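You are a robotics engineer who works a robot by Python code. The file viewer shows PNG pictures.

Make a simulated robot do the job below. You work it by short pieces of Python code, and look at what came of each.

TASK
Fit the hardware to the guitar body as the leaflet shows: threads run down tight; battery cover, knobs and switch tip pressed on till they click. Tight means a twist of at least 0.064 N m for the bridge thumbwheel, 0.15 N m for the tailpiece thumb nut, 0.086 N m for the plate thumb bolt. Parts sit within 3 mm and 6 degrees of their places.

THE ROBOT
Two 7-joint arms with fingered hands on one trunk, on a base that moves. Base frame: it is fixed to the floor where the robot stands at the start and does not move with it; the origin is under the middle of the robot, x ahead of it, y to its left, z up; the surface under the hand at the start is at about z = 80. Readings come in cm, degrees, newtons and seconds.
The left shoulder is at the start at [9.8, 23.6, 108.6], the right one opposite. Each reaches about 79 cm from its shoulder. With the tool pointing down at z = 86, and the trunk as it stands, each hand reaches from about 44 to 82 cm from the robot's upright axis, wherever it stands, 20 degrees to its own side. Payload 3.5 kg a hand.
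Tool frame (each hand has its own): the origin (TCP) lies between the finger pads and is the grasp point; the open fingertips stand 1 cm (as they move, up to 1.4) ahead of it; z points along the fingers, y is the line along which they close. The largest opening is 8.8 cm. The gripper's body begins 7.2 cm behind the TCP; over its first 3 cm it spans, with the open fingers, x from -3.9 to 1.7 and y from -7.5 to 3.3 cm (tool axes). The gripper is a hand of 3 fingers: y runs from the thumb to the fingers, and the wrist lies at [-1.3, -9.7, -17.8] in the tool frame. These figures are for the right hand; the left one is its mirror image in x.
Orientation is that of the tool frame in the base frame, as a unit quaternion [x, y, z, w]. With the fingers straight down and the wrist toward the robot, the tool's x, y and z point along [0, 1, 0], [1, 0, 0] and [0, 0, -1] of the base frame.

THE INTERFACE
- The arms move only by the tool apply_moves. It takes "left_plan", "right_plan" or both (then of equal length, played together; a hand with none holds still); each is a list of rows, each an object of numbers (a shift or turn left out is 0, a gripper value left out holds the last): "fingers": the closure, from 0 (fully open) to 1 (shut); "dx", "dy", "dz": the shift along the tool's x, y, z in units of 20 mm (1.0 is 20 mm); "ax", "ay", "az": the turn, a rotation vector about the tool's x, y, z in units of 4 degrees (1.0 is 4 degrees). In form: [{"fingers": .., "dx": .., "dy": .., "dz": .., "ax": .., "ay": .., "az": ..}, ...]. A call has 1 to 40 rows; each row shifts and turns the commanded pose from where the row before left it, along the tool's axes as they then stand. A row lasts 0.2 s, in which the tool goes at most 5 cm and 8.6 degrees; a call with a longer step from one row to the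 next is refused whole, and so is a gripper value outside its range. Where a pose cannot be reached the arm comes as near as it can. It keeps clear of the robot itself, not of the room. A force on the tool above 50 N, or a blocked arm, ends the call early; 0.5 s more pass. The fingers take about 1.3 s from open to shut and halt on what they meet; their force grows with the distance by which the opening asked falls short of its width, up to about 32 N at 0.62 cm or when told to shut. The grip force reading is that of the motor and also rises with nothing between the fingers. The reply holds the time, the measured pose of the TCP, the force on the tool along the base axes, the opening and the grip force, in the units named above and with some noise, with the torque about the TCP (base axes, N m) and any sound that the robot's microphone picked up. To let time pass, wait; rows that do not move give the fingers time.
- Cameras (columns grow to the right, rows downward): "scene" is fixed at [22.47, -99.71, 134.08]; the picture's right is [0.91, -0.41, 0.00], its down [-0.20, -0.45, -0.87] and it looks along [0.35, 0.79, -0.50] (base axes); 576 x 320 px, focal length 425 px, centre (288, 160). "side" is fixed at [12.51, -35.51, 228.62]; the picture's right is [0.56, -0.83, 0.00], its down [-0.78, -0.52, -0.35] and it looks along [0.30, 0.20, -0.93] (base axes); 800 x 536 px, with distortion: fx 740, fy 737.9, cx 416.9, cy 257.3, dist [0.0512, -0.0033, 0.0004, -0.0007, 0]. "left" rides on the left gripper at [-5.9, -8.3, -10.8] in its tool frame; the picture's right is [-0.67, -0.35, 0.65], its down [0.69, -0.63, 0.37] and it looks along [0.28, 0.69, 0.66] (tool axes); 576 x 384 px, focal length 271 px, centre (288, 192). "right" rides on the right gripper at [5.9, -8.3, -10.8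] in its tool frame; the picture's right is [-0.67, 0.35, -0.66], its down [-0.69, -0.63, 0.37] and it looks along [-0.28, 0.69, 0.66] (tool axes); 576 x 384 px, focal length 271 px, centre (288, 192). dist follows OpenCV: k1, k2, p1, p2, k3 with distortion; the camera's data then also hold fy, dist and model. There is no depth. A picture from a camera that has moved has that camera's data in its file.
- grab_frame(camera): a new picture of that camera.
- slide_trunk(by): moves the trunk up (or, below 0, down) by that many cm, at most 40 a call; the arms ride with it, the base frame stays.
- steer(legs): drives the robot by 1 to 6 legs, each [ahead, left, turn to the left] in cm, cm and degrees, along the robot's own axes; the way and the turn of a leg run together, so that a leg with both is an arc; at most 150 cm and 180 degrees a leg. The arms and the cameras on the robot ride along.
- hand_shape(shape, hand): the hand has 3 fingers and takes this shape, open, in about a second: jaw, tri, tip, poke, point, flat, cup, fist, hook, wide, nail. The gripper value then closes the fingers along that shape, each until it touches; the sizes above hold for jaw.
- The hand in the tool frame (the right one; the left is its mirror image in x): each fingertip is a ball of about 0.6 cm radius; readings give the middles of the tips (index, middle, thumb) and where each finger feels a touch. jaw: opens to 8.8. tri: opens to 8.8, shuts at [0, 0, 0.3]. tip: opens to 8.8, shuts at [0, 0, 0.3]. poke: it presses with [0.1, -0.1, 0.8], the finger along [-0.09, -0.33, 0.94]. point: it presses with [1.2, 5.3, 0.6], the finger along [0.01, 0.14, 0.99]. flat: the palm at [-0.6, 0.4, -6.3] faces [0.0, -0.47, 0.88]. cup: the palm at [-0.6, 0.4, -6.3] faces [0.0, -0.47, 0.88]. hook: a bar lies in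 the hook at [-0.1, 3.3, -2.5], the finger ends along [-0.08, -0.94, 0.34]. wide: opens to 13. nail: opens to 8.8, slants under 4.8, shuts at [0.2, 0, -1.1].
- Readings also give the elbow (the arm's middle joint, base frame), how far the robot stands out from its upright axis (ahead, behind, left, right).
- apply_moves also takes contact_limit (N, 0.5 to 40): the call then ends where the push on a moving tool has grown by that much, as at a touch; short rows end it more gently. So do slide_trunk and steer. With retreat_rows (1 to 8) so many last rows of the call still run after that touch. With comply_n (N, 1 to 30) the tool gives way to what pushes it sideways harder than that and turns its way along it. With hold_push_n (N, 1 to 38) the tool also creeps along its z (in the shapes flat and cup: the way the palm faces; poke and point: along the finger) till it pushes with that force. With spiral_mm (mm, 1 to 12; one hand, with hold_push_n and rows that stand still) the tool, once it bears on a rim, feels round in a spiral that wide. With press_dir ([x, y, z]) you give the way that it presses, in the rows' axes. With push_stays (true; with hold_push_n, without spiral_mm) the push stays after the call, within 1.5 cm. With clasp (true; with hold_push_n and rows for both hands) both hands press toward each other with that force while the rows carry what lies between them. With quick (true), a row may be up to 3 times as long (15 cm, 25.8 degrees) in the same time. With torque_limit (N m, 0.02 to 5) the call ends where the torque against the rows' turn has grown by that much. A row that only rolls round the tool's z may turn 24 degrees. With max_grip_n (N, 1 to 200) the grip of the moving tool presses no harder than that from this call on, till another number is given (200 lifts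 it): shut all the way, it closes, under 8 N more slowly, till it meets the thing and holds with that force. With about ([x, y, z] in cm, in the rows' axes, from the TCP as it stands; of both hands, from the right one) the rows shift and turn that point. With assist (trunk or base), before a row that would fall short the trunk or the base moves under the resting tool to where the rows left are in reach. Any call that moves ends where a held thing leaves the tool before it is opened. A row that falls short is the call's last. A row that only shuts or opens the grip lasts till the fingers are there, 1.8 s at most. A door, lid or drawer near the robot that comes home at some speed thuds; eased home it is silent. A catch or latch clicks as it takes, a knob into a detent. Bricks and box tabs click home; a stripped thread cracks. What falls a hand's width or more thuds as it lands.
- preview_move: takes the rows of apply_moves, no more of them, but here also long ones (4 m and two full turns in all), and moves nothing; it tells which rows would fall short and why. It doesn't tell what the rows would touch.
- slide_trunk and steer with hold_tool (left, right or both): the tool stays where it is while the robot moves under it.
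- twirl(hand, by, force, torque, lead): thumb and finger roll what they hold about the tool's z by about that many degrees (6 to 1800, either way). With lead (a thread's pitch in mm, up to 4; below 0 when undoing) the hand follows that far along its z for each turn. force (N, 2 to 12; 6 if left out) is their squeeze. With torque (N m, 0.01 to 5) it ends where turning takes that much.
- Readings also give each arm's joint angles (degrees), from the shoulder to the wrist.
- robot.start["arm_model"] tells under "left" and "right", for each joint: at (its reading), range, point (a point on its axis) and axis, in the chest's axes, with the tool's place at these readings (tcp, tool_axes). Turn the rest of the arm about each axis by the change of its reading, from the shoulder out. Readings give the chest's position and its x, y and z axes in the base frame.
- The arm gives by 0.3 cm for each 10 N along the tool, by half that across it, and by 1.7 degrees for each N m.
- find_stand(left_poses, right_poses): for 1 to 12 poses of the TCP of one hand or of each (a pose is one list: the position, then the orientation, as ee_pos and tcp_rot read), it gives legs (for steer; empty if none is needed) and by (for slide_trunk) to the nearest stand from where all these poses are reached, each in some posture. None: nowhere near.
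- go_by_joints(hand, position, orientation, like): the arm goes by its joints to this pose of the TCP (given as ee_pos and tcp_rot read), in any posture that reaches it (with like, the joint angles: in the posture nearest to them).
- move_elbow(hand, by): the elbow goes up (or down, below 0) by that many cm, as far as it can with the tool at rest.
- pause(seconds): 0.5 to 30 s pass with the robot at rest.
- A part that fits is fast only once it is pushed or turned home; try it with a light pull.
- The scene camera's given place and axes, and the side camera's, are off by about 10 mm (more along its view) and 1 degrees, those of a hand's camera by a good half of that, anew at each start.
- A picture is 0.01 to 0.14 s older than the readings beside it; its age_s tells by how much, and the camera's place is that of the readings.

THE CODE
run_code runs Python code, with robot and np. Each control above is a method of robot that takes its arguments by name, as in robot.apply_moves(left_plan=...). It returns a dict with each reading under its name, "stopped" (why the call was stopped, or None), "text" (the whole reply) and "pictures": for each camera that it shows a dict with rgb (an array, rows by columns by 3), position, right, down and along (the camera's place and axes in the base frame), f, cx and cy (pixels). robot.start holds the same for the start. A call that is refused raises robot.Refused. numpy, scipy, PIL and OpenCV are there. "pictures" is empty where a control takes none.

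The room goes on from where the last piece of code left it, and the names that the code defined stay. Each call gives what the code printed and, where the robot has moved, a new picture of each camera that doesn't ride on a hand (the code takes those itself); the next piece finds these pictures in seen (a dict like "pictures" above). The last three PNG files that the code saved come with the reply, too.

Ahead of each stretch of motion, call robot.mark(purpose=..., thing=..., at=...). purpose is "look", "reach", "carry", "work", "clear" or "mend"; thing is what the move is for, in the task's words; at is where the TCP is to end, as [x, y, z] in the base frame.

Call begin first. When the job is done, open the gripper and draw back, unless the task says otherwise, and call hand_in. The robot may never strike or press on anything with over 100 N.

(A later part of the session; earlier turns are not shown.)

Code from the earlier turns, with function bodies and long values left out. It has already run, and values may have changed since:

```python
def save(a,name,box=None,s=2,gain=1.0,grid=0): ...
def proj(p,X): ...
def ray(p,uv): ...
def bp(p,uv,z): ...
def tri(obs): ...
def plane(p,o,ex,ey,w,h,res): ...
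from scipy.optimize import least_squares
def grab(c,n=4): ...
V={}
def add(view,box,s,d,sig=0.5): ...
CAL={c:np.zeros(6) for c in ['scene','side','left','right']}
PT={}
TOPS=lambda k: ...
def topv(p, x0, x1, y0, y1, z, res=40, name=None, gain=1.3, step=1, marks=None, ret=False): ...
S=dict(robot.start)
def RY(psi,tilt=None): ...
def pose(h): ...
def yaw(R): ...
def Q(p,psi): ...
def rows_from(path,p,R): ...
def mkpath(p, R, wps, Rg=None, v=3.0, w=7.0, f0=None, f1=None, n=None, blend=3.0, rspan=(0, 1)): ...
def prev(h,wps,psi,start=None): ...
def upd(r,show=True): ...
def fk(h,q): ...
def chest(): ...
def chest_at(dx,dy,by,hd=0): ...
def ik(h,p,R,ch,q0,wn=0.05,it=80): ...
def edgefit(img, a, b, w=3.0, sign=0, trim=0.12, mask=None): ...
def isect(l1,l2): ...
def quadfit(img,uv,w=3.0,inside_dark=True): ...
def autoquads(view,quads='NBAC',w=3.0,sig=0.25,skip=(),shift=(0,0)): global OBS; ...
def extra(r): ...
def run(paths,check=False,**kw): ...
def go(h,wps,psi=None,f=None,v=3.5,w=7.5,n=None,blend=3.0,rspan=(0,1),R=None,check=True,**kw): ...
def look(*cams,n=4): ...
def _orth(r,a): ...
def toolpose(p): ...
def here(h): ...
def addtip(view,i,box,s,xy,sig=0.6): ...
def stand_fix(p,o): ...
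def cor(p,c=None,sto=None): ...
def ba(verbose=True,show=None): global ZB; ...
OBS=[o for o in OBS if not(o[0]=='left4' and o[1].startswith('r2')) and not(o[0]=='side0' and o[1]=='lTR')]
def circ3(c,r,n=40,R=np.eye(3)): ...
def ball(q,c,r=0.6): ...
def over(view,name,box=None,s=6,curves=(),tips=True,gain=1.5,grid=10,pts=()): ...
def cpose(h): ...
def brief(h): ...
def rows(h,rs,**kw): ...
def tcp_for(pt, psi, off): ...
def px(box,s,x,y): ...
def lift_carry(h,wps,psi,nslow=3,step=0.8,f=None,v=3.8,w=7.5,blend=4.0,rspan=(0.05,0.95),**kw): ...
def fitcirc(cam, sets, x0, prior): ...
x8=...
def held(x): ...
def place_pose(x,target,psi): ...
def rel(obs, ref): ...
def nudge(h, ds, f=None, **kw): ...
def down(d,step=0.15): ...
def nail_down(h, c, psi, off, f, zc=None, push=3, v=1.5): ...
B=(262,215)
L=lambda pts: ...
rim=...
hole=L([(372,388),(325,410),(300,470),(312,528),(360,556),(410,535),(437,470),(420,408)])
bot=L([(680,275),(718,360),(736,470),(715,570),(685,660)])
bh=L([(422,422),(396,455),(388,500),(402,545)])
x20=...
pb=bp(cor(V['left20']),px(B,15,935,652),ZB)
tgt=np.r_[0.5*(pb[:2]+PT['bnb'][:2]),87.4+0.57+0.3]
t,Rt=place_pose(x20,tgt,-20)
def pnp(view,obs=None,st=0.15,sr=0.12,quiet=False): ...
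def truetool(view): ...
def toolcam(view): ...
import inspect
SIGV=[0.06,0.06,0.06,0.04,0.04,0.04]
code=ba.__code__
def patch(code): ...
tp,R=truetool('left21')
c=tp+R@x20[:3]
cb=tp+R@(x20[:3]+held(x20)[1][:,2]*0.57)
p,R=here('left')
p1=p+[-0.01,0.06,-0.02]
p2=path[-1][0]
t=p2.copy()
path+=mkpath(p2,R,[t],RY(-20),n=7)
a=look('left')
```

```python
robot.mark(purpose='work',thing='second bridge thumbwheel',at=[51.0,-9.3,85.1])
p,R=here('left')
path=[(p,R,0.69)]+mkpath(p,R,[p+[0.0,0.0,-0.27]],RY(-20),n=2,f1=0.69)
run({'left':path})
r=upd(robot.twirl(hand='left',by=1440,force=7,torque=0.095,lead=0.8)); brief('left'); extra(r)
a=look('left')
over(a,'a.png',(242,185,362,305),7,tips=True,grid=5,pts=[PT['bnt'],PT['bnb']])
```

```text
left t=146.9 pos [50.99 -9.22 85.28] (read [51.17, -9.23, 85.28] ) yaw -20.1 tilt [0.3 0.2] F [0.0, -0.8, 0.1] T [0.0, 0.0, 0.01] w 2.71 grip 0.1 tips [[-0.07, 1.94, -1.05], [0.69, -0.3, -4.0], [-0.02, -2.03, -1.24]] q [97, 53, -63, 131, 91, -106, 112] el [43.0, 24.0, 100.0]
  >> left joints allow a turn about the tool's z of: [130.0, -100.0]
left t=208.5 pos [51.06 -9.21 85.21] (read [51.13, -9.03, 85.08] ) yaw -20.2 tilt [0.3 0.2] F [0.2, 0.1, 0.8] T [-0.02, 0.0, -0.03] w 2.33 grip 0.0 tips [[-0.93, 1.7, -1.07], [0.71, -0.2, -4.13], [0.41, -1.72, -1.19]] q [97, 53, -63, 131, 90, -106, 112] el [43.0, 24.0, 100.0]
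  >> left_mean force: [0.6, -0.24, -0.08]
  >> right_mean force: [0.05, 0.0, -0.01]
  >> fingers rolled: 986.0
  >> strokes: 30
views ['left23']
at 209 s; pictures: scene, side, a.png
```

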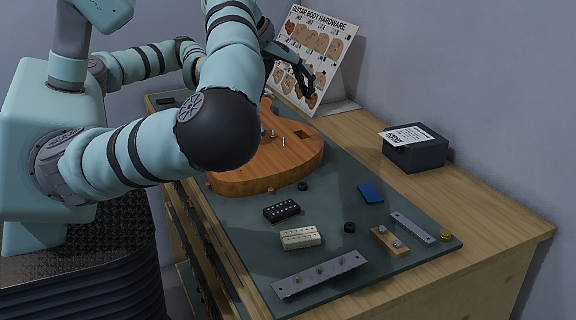

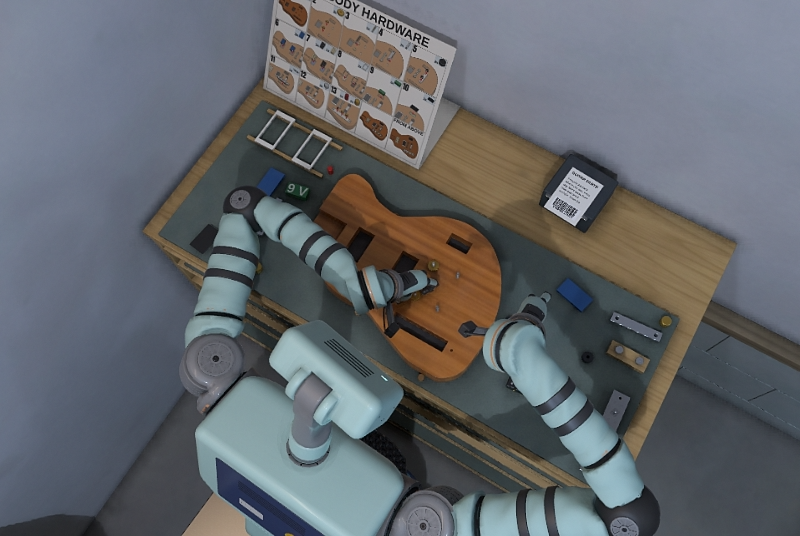

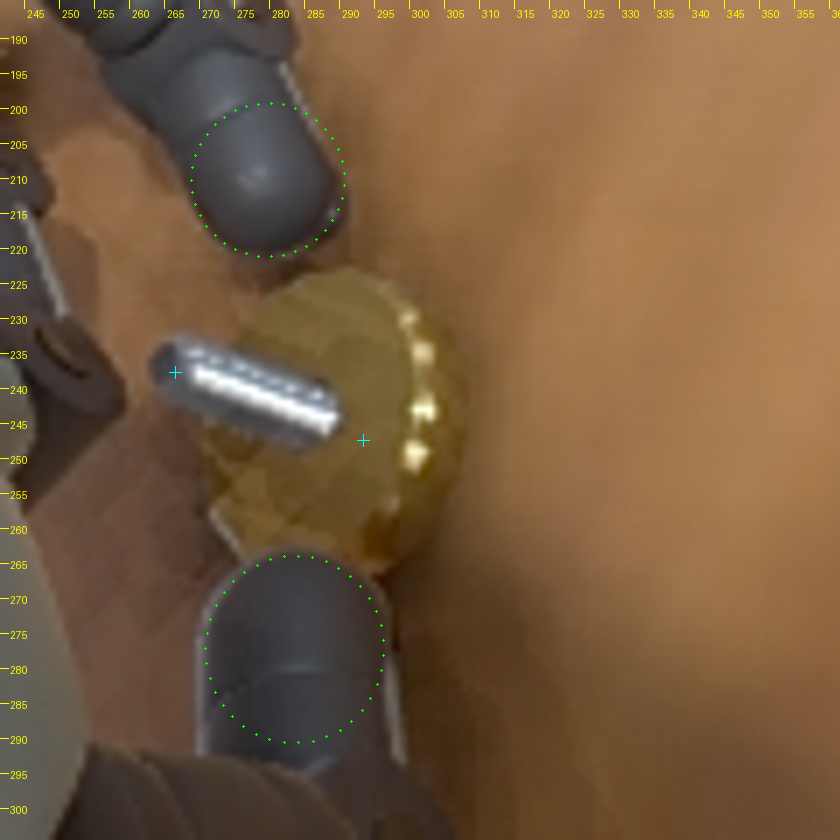

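```python
r=rows('left',[dict(dx=-0.06,dz=0.02)])
r=upd(robot.twirl(hand='left',by=540,force=7,torque=0.095,lead=0.5)); brief('left'); extra(r)
a=look('left')
over(a,'a.png',(242,185,362,305),7,tips=True,grid=5,pts=[PT['bnt'],PT['bnb']])
topv(V['side17'],42,62,20,38,82.1,50,'b.png',step=2,marks=[PT['brn'],PT['brf']])
topv(V['left17'],42,62,20,38,82.1,50,'c.png',step=2,marks=[PT['brn'],PT['brf']])
```

```text
left t=209.1 pos [51.08 -9.35 85.07] (read [51.11, -9.33, 85.03] ) yaw -20.1 tilt [0.4 0.2] F [0.8, -0.1, -0.6] T [0.04, -0.02, -0.01] w 2.59 grip 0.1 tips [[-0.19, 1.88, -1.02], [0.7, -0.28, -4.02], [-0.08, -1.92, -1.17]] q [97, 53, -63, 131, 90, -106, 112] el [43.0, 24.0, 101.0]
  >> left joints allow a turn about the tool's z of: [130.0, -100.0]
left t=239.6 pos [51.09 -9.25 85.54] (read [51.13, -9.2, 85.61] ) yaw -21.7 tilt [ 0.3 -0.1] F [-0.8, -0.2, 0.2] T [0.02, -0.02, -0.05] w 3.81 grip 0.0 tips [[-0.22, 2.52, -0.99], [0.7, -0.28, -4.02], [-0.14, -2.61, -1.11]] q [97, 54, -62, 131, 90, -105, 109] el [43.0, 24.0, 100.0]
  >> fingers rolled: 295.0
  >> strokes: 9
  >> stopped: the twist at the wrist rose to the torque asked for
views ['left24']
at 240 s; pictures: scene, side, a.png, b.png, c.png
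```

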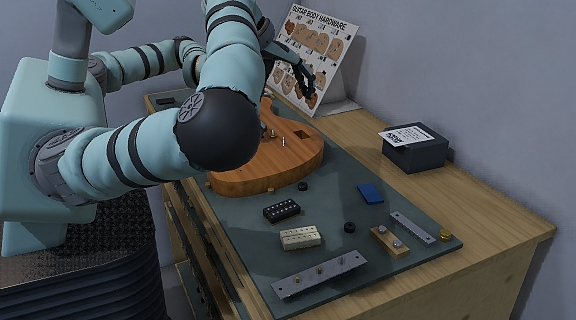

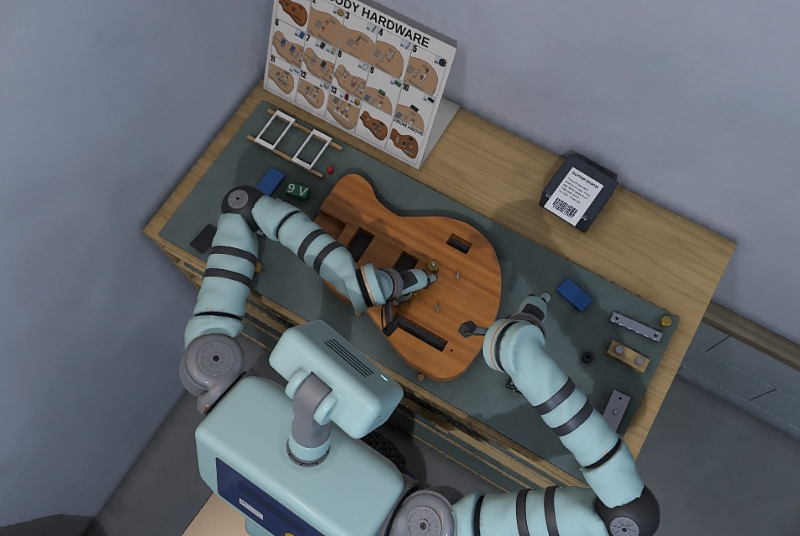

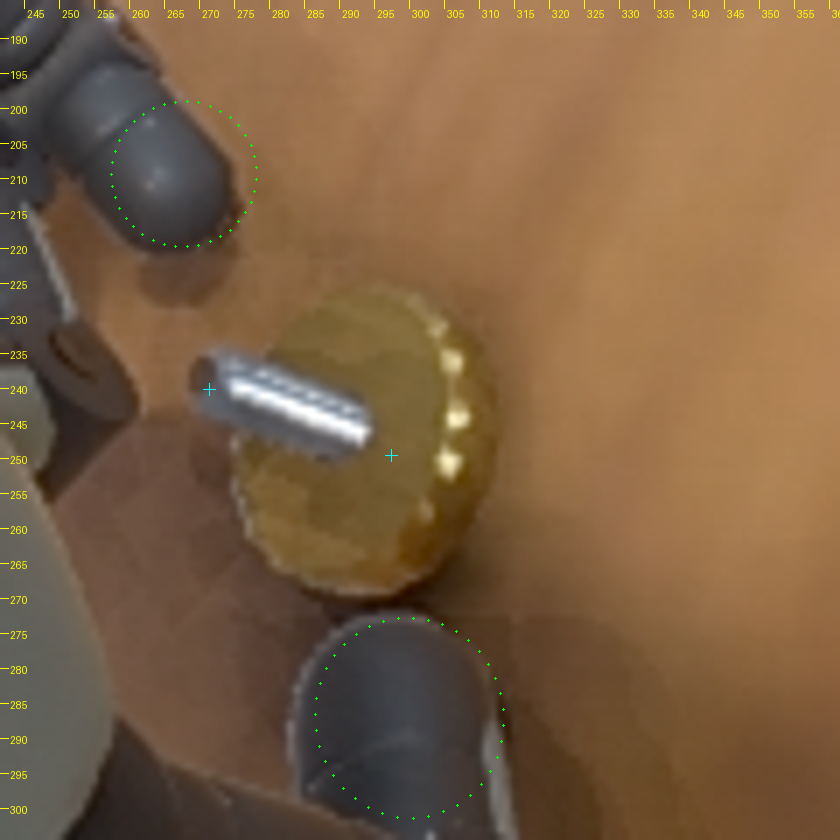

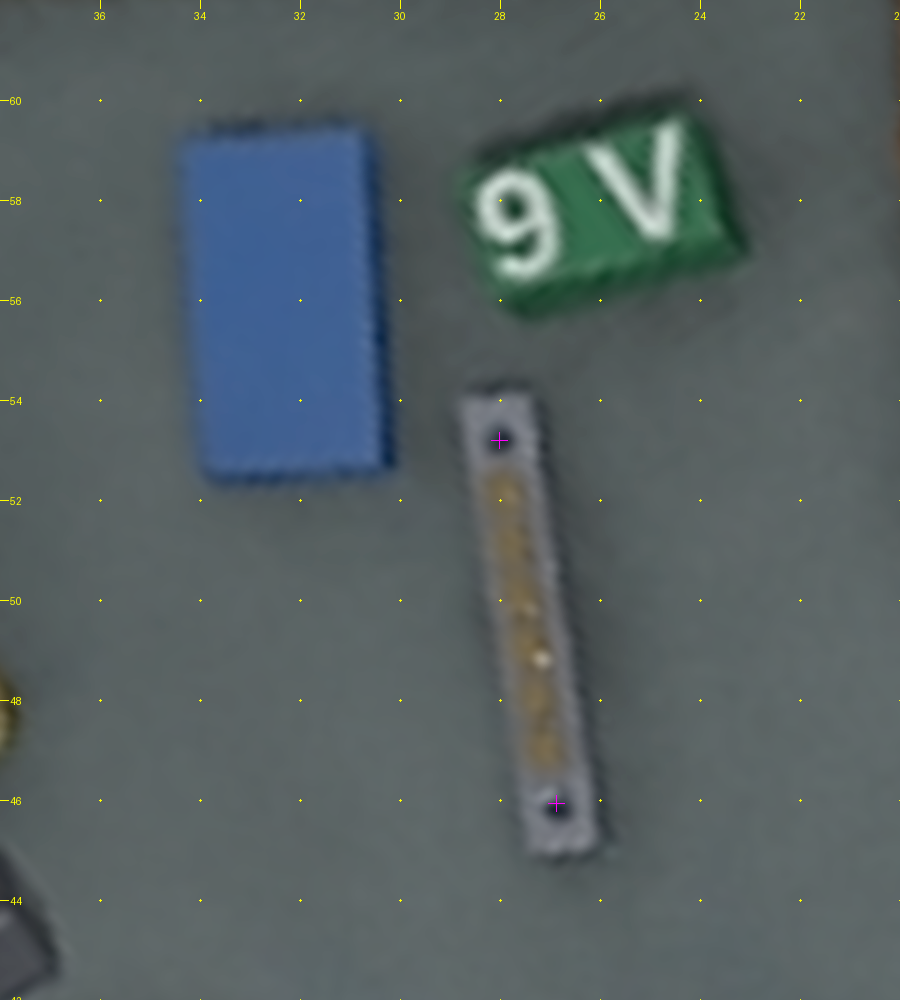

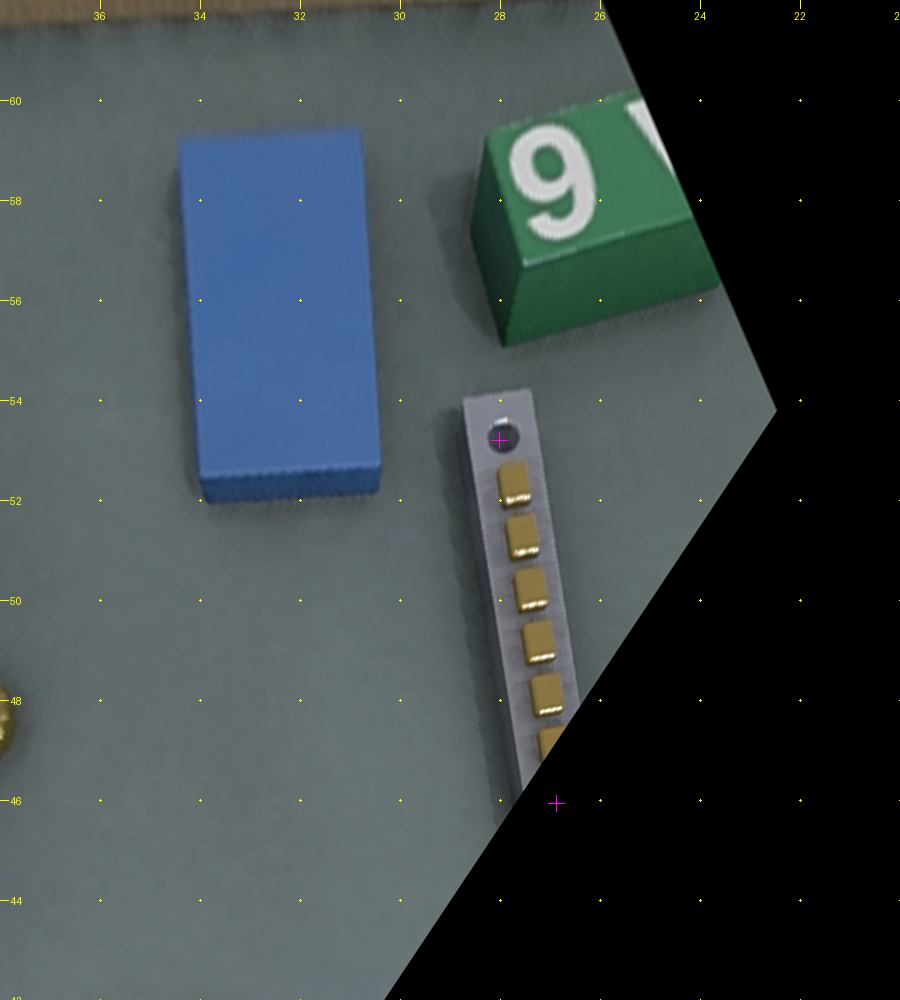

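```python
r=rows('left',[dict(dx=-0.02,dz=0.12,fingers=0.72),dict(dz=0.12,fingers=0.72)])
r=rows('left',[dict(fingers=1.0)],max_grip_n=20)
r=rows('left',[dict(az=0.4)]*12+[{}]*2,torque_limit=0.11,about=[-0.15,-0.1,0])
r=upd(robot.pause(seconds=0.5)); brief('left'); extra(r)
```

```text
left t=240.4 pos [50.98 -9.17 84.99] (read [51.03, -9.22, 85.21] ) yaw -21.8 tilt [ 0.4 -0.1] F [-0.4, 0.4, -0.4] T [-0.02, 0.01, 0.0] w 2.78 grip 0.1 tips [[-0.06, 1.9, -1.01], [0.7, -0.28, -4.02], [-0.13, -1.98, -1.15]] q [96, 53, -63, 131, 90, -104, 109] el [43.0, 24.0, 100.0]
  >> left joints allow a turn about the tool's z of: [130.0, -100.0]
left t=241.3 pos [51.02 -9.15 85.  ] (read [51.07, -9.21, 85.22] ) yaw -21.8 tilt [ 0.4 -0.1] F [0.3, 1.7, 1.6] T [-0.03, 0.02, 0.03] w 1.58 grip 19.9 tips [[-0.1, 1.28, -0.97], [0.69, -0.34, -4.1], [-0.11, -1.62, -1.17]] q [96, 53, -63, 131, 90, -104, 109] el [43.0, 24.0, 100.0]
  >> left_mean force: [0.22, -0.1, 0.48]
  >> left_touch: [[0.0, 0.92, -0.7], -, [0.07, -1.22, -0.68]]
  >> right_mean force: [0.12, 0.15, 0.22]
  >> left joints allow a turn about the tool's z of: [130.0, -100.0]
left t=243.8 pos [51.06 -9.24 85.15] (read [51.16, -9.28, 85.11] ) yaw -31.2 tilt [ 0.1 -0.3] F [0.8, 2.0, -0.3] T [0.03, 0.02, 0.17] w 1.43 grip 20.3 tips [[-0.1, 1.28, -0.97], [0.73, -0.25, -4.91], [-0.36, -1.6, -1.14]] q [93, 55, -59, 130, 89, -97, 94] el [43.0, 25.0, 99.0]
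  >> left_touch: [[-0.19, 0.87, -0.69], -, [-0.15, -1.18, -0.54]]
  >> left joints allow a turn about the tool's z of: [120.0, -110.0]
  >> stopped in row 7 (left hand): the torque grew by the amount asked; the commanded pose is now the measured one
left t=244.3 pos [51.06 -9.24 85.15] (read [51.16, -9.28, 85.12] ) yaw -31.2 tilt [ 0.1 -0.3] F [0.8, 2.4, 0.4] T [0.01, 0.02, 0.13] w 1.42 grip 20.0 tips [[-0.1, 1.28, -0.97], [0.73, -0.25, -4.91], [-0.36, -1.6, -1.14]] q [93, 55, -59, 130, 89, -98, 94] el [43.0, 25.0, 99.0]
  >> left_mean force: [1.27, 2.1, 0.04]
  >> left_touch: [[-0.23, 0.97, -0.76], -, [-0.1, -1.23, -0.56]]
  >> right_mean force: [0.08, 0.16, 0.23]
at 244 s; pictures: scene, side
```

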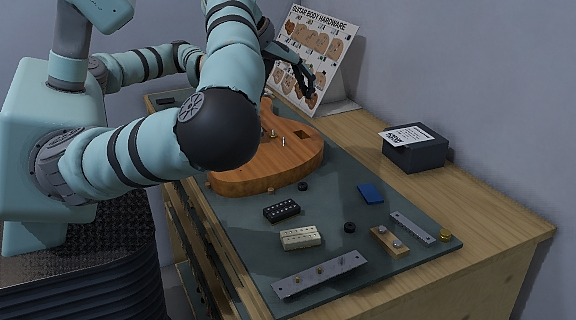

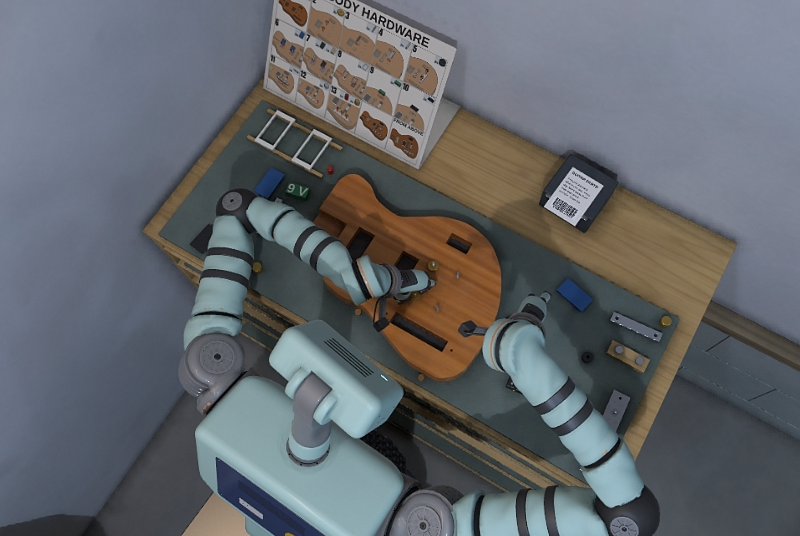

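```python
robot.mark(purpose='clear',thing='second bridge thumbwheel',at=[51,-9.3,91])
r=rows('left',[dict(fingers=0.71)])
bc=(PT['brn']+PT['brf'])/2; bh=np.degrees(np.arctan2(*(PT['brf']-PT['brn'])[[1,0]])); print(bc,bh)
robot.mark(purpose='reach',thing='bridge',at=[float(bc[0]),float(bc[1]),82.2])
p,R=here('left')
path=mkpath(p,R,[p+[0,0,7],(bc[0],bc[1]-3,91),(bc[0],bc[1],87)],RY(bh-90),v=4,blend=4,rspan=(0.1,0.9))
path=[(a,b,None if i<4 else 0.3) for i,(a,b,c) in enumerate(path)]
run({'left':path},True)
r=upd(robot.hand_shape(shape='jaw',hand='left')); brief('left'); extra(r)
a=look('left')
over(a,'a.png',None,2.5,grid=20,pts=[PT['brn'],PT['brf']])
topv(V[a],42,58,20,36,82.1,60,'b.png',step=1,marks=[PT['brn'],PT['brf']])
```

```text
left t=245.8 pos [51.16 -9.28 85.17] (read [51.2, -9.29, 85.08] ) yaw -31.4 tilt [ 0.2 -0.3] F [0.0, 0.3, 0.3] T [0.01, 0.0, 0.0] w 2.56 grip 0.0 tips [[-0.23, 1.88, -0.96], [0.72, -0.28, -4.19], [-0.15, -1.92, -1.12]] q [93, 55, -59, 130, 88, -97, 93] el [43.0, 25.0, 99.0]
  >> left_mean force: [0.25, 0.55, 0.05]
  >> right_mean force: [0.05, -0.02, 0.17]
  >> left joints allow a turn about the tool's z of: [120.0, -110.0]
[49.56 27.44 82.11] 8.941657462443791
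left t=249.8 pos [49.37 27.47 86.85] (read [49.45, 27.53, 86.89] ) yaw -80.8 tilt [ 0.3 -0.1] F [0.3, -0.4, 0.4] T [-0.02, 0.01, 0.01] w 6.1 grip 0.1 tips [[0.03, 3.62, -0.34], [0.66, -0.26, -3.99], [-0.09, -3.84, -0.3]] q [18, 98, 7, 96, 161, -96, -41] el [20.0, 40.0, 102.0]
  >> left joints allow a turn about the tool's z of: [10.0, -180.0]
left t=250.7 pos [49.38 27.46 86.84] (read [49.45, 27.52, 86.88] ) yaw -80.8 tilt [ 0.2 -0.1] F [0.0, -0.7, -0.7] T [-0.03, -0.03, -0.03] w 7.93 grip 0.0 tips [[-0.5, 4.74, 0.31], [0.91, 4.47, 0.31], [-0.09, -4.89, 0.18]] q [18, 98, 7, 96, 161, -96, -41] el [20.0, 40.0, 102.0]
views ['left25']
at 253 s; pictures: scene, side, a.png, b.png
```

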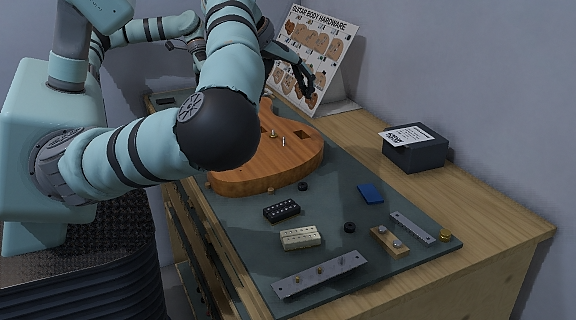

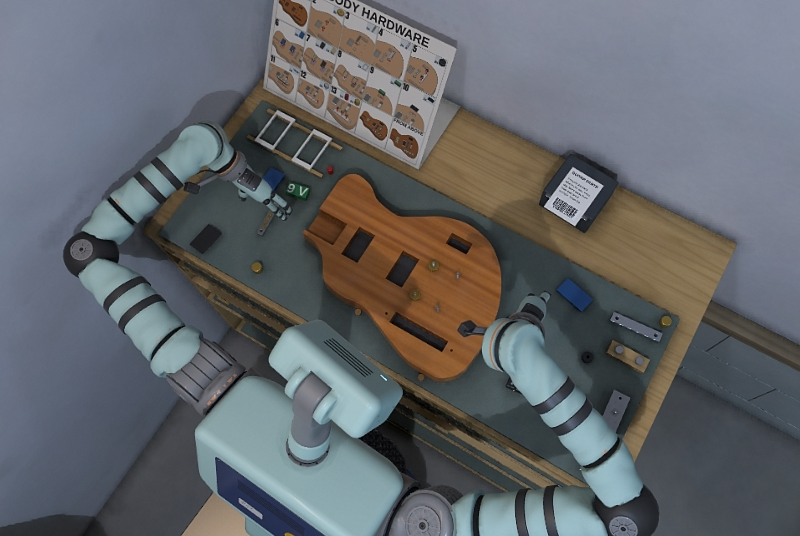

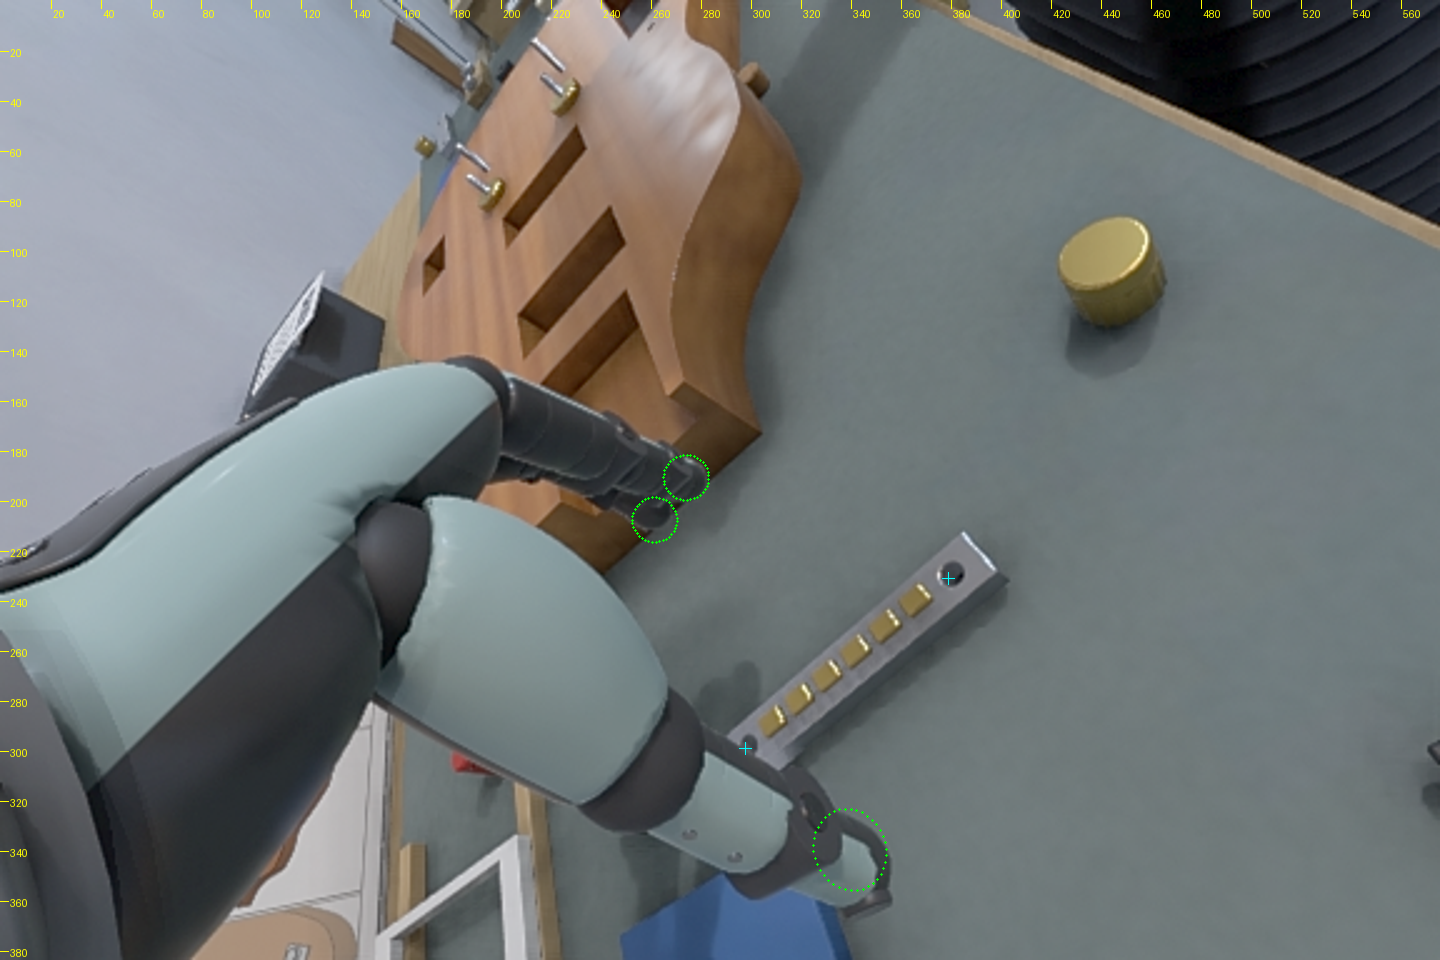

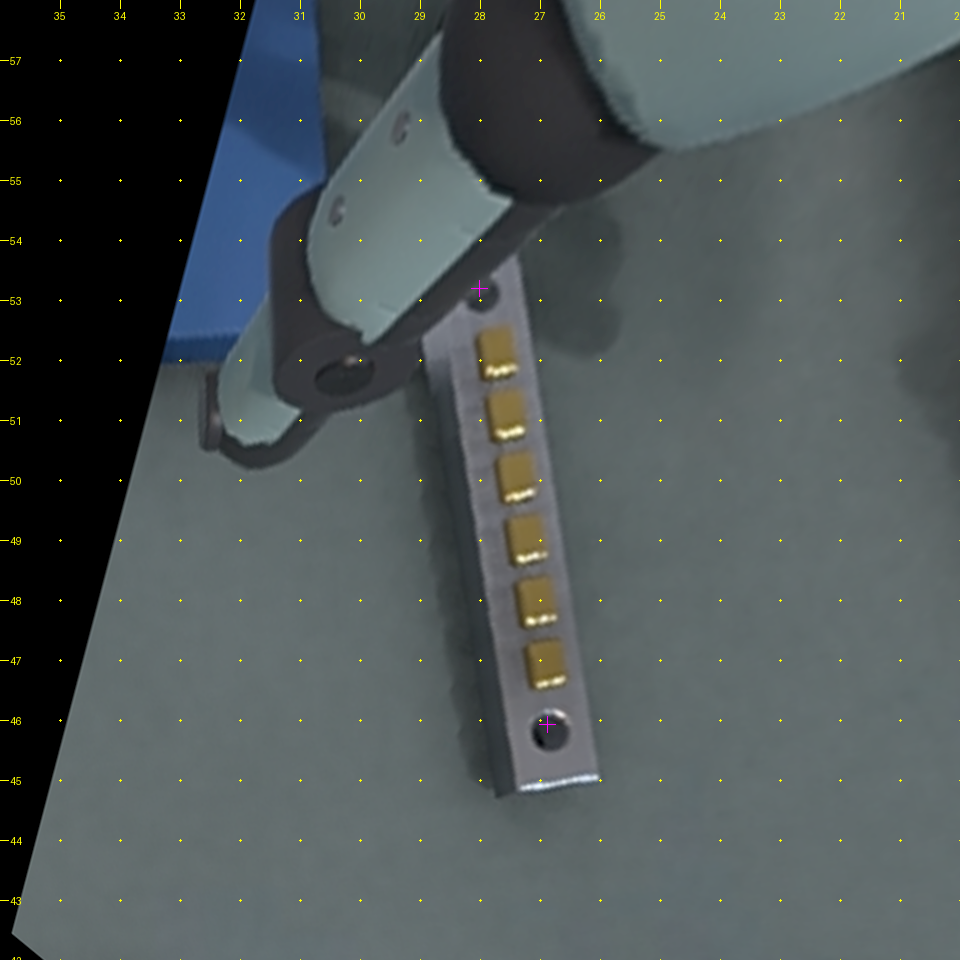

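```python
add('left25',(0,0),2.5,dict(brn=(952,574),brf=(749,744)),0.5)
bc=np.array([49.47,27.41,82.1]); psi=8.9-90
t=tcp_for(bc,psi,[0.1,-0.05,0])
p,R=here('left')
path=mkpath(p,R,[(t[0],t[1],85),(t[0],t[1],82.6)],RY(psi),v=1.2,f1=0.62,blend=1)
run({'left':path},True)
r=nudge('left',down(0.6,0.12),contact_limit=2)
a=look('left')
over(a,'a.png',(200,140,420,340),5,grid=10)
```

```text
left t=258.2 pos [49.37 27.26 82.76] (read [49.41, 27.31, 82.73] ) yaw -81.3 tilt [-0.3  0.2] F [0.1, 0.3, 0.3] T [-0.02, -0.01, 0.03] w 3.15 grip 0.0 tips [[-0.43, 2.16, 0.28], [1.01, 2.22, 0.47], [-0.1, -2.28, 0.33]] q [20, 93, 2, 97, 155, -94, -43] el [20.0, 41.0, 100.0]
  >> left joints allow a turn about the tool's z of: [20.0, -180.0]
left t=259.7 pos [49.44 27.32 82.26] (read [49.54, 27.33, 82.26] ) yaw -81.4 tilt [-0.2  0.2] F [0.0, -0.3, 1.7] T [-0.04, 0.01, -0.02] w 3.31 grip 0.1 tips [[-0.43, 2.16, 0.28], [0.94, 2.25, 0.27], [-0.03, -2.34, 0.26]] q [20, 92, 2, 97, 154, -94, -44] el [20.0, 41.0, 100.0]
  >> left_touch: [[-0.81, 2.42, 1.0], -, -]
  >> left joints allow a turn about the tool's z of: [20.0, -180.0]
views ['left26']
at 260 s; pictures: scene, side, a.png
```

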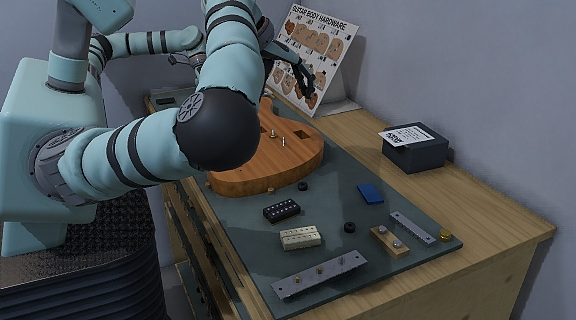

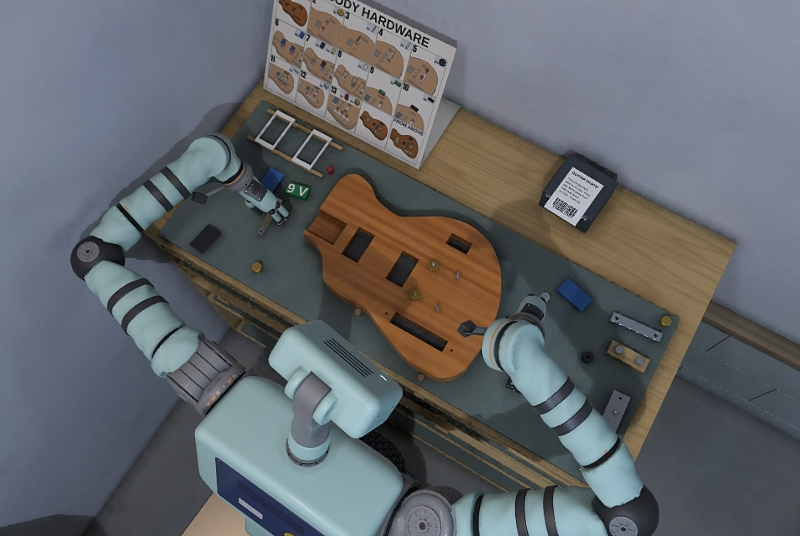

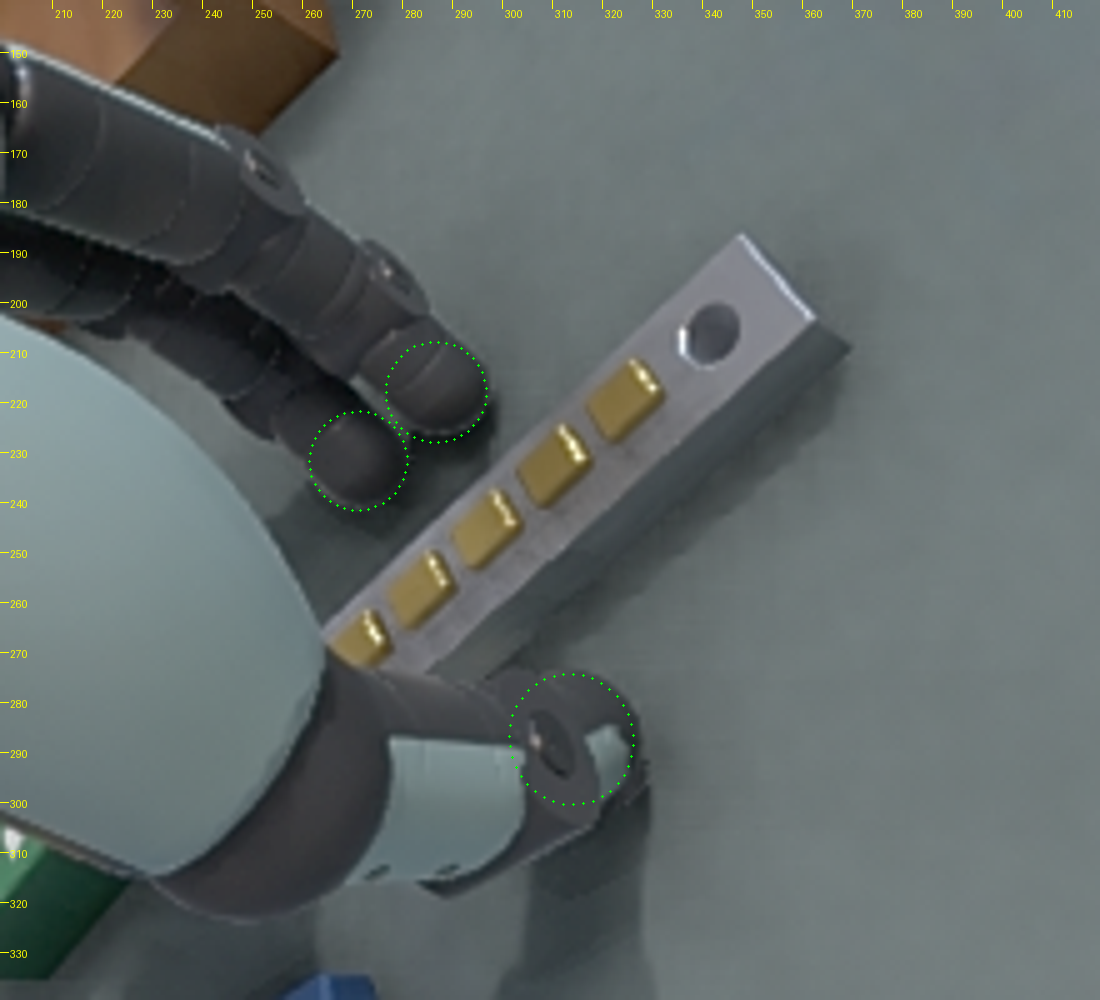

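```python
r=rows('left',[dict(fingers=1.0)],max_grip_n=9)
a0=look('left')
over(a0,'c.png',(230,170,390,300),7,grid=10,tips=False)
pc=(PT['bnt']+PT['bft'])/2; ph=np.degrees(np.arctan2(*(PT['bft']-PT['bnt'])[[1,0]])); print(pc,ph)
if 0.9<S['left_gripper_width']<1.7:
    t=tcp_for(pc,ph-90,[0.1,-0.05,0])
    robot.mark(purpose='carry',thing='bridge',at=[float(t[0]),float(t[1]),87.0])
    lift_carry('left',[92,(t[0],t[1]+2,92),(t[0],t[1],89.6)],ph-90,nslow=2)
    a,b=look('left','right')
    over(a,'a.png',(230,170,390,300),7,tips=False,grid=10,pts=[PT['bnt'],PT['bft']])
    over(b,'b.png',(0,30,160,240),5,tips=False,grid=10,pts=[PT['bft']])
```

```text
left t=261.0 pos [49.41 27.29 82.29] (read [49.51, 27.29, 82.29] ) yaw -81.4 tilt [-0.2  0.1] F [0.4, -1.4, 3.8] T [-0.05, 0.07, 0.05] w 1.01 grip 4.3 tips [[-0.51, 0.99, 0.35], [0.97, 1.14, 0.38], [-0.06, -1.45, 0.27]] q [20, 92, 2, 97, 154, -93, -44] el [21.0, 41.0, 100.0]
  >> left_mean force: [-0.02, -0.9, 2.31]
  >> left_touch: [[-0.78, 0.9, 0.77], -, [-0.04, -0.85, 0.34]]
  >> right_mean force: [-0.24, -0.16, 0.01]
  >> left joints allow a turn about the tool's z of: [20.0, -180.0]
views ['left27']
[54.55 -9.18 87.43] 3.131940689311244
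left t=265.6 pos [54.52 -9.17 89.48] (read [54.52, -9.18, 89.49] ) yaw -86.5 tilt [-0.  -0.1] F [0.0, -0.1, -0.5] T [0.02, -0.02, 0.01] w 1.2 grip 9.1 tips [[-0.48, 0.89, 0.27], [0.92, 0.86, 0.23], [-0.1, -1.24, 0.26]] q [88, 51, -42, 105, 125, -92, 12] el [43.0, 24.0, 96.0]
  >> left_touch: [[-0.48, 0.54, 0.27], [0.91, 0.52, 0.28], [0.04, -0.94, 0.16]]
  >> left joints allow a turn about the tool's z of: [50.0, -160.0]
views ['left28', 'right28']
at 266 s; pictures: scene, side, c.png, a.png, b.png
```

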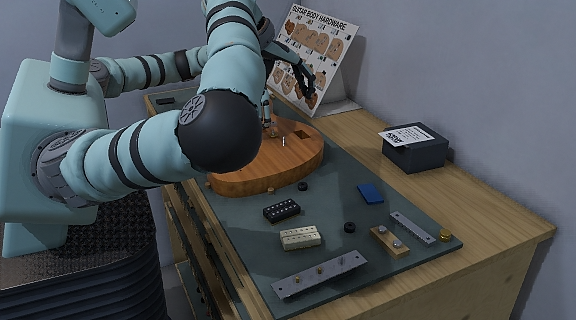

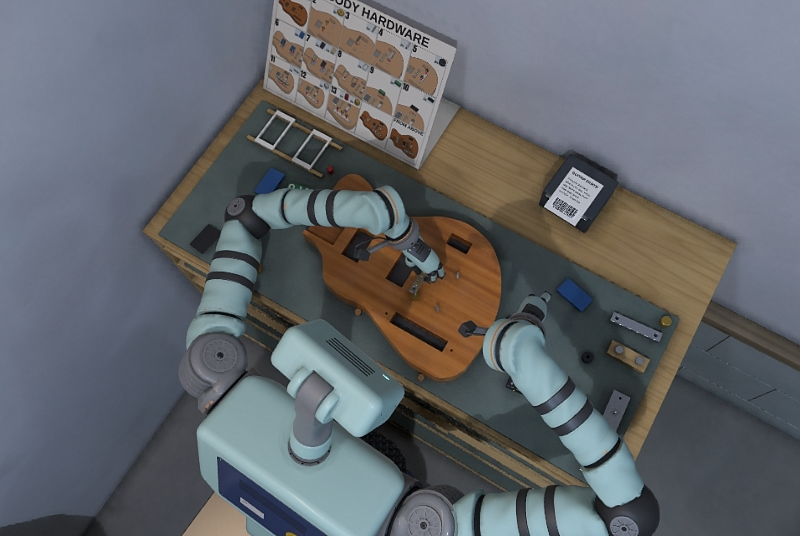

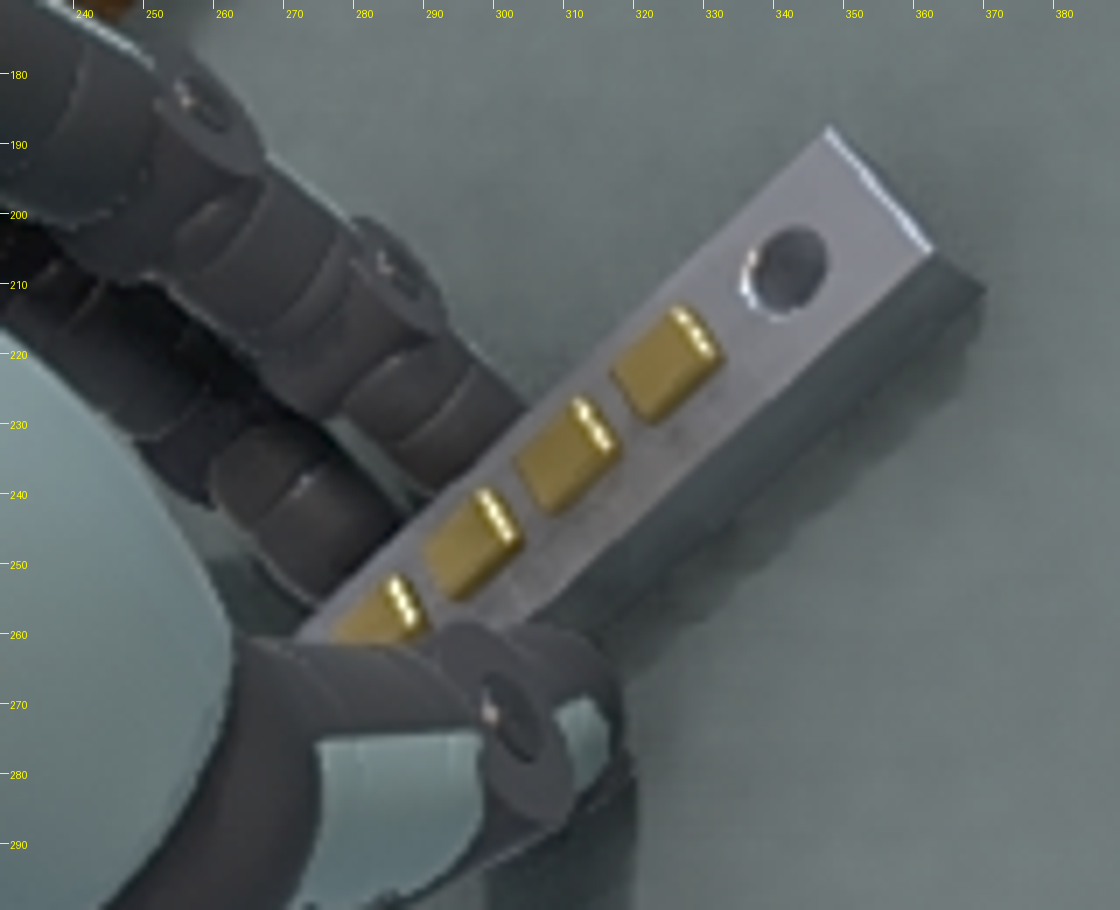

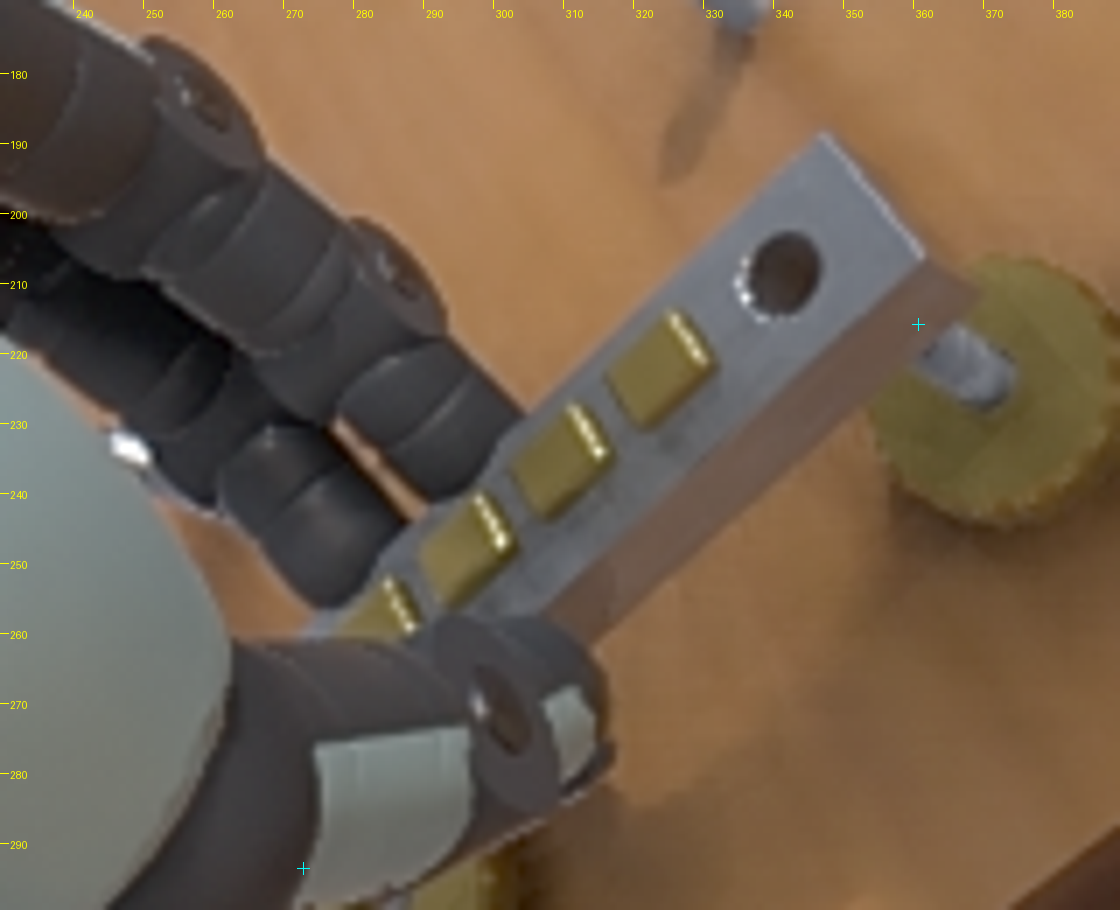

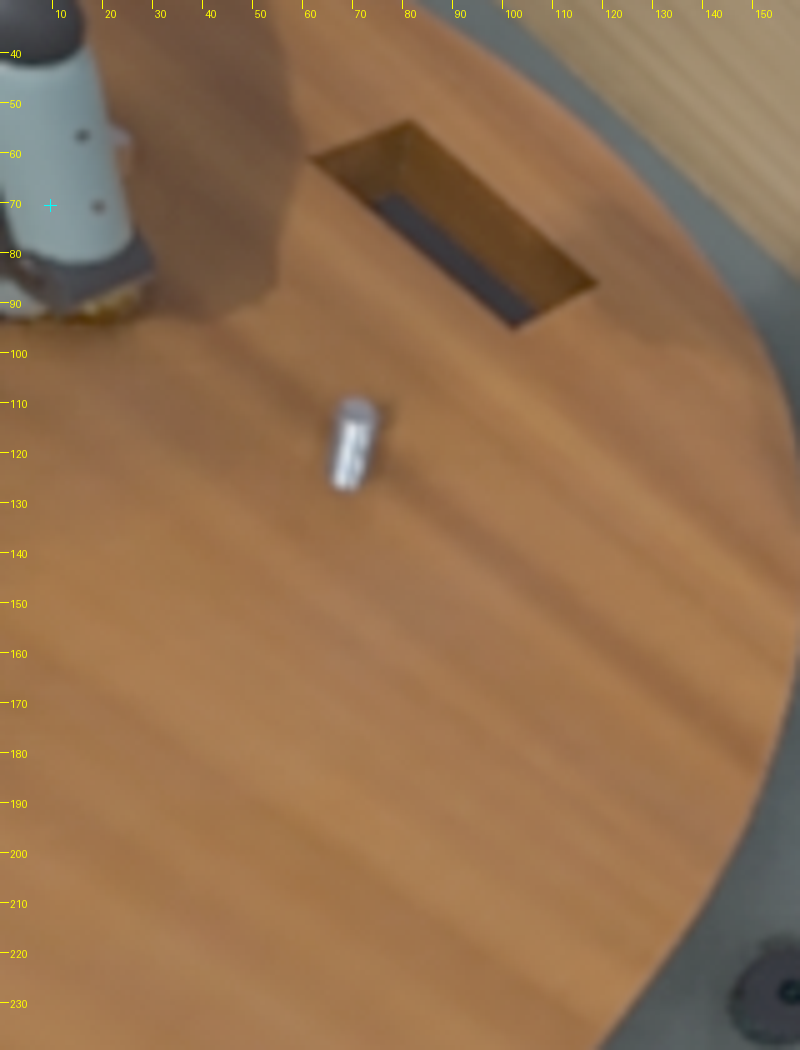

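```python
B=(230,170)
for v,pts in (('left27',dict(h=(786,271),c1=(830,125),c2=(936,250),s1=(668,365),s2=(569,456),s3=(474,545),e1=(530,412),e2=(520,620))),('left28',dict(h=(783,274),c1=(825,131),c2=(928,259),s1=(662,370),s2=(562,461),s3=(468,550),e1=(530,414),e2=(540,609)))):
    q=toolcam(v)
    print(v,{k:bp(q,px(B,7,*u),0.19-(0.22 if k[0]=='s' else 0)).round(2).tolist() for k,u in pts.items()})
q=toolcam('left28'); g=V['left28']['rgb'].astype(float)
for img,a,b in ((g[...,2]-g[...,0],(815,141),(545,400)),(g[...,2]-g[...,0],(915,270),(550,600))):
    l=edgefit(img,px(B,7,*a),px(B,7,*b),2.0); A=bp(q,l[0],0.19); Bq=bp(q,l[0]+l[1]*50,0.19); print(l[2:],A,Bq,np.degrees(np.arctan2(*(Bq-A)[[1,0]])))
over('left28','a.png',None,2.5,tips=False,grid=20,pts=[PT[k] for k in('tnt','tnb','tft','tfb','bnt','Cfl','Cfr','Cnr','Cnl','HL','HR','Bnr','Bnl','Bfr')]+[np.r_[PT['bnt'][:2],ZB+0.57]])
```

```text
left27 {'h': [-3.49, -0.1, 0.19], 'c1': [-4.41, 0.59, 0.19], 'c2': [-4.42, -0.81, 0.19], 's1': [-2.42, -0.16, -0.03], 's2': [-1.38, -0.15, -0.03], 's3': [-0.34, -0.16, -0.03], 'e1': [-1.19, 0.57, 0.19], 'e2': [-0.29, -0.78, 0.19]}
left28 {'h': [-3.46, -0.1, 0.19], 'c1': [-4.35, 0.58, 0.19], 'c2': [-4.34, -0.83, 0.19], 's1': [-2.36, -0.15, -0.03], 's2': [-1.31, -0.14, -0.03], 's3': [-0.27, -0.15, -0.03], 'e1': [-1.18, 0.56, 0.19], 'e2': [-0.48, -0.82, 0.19]}
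(np.float64(0.06482921274530226), np.float64(1.0), (np.float64(0.12), np.float64(0.88)), np.float64(32.635401468627705)) [-4.25  0.61  0.19] [-1.54  0.57  0.19] -0.8153750739372497
(np.float64(0.1497991661349769), np.float64(1.0), (np.float64(0.12000000000000001), np.float64(0.88)), np.float64(11.712626591770508)) [-4.22 -0.8   0.19] [-1.69 -0.82  0.19] -0.37639938046291244
at 266 s; pictures: a.png
```

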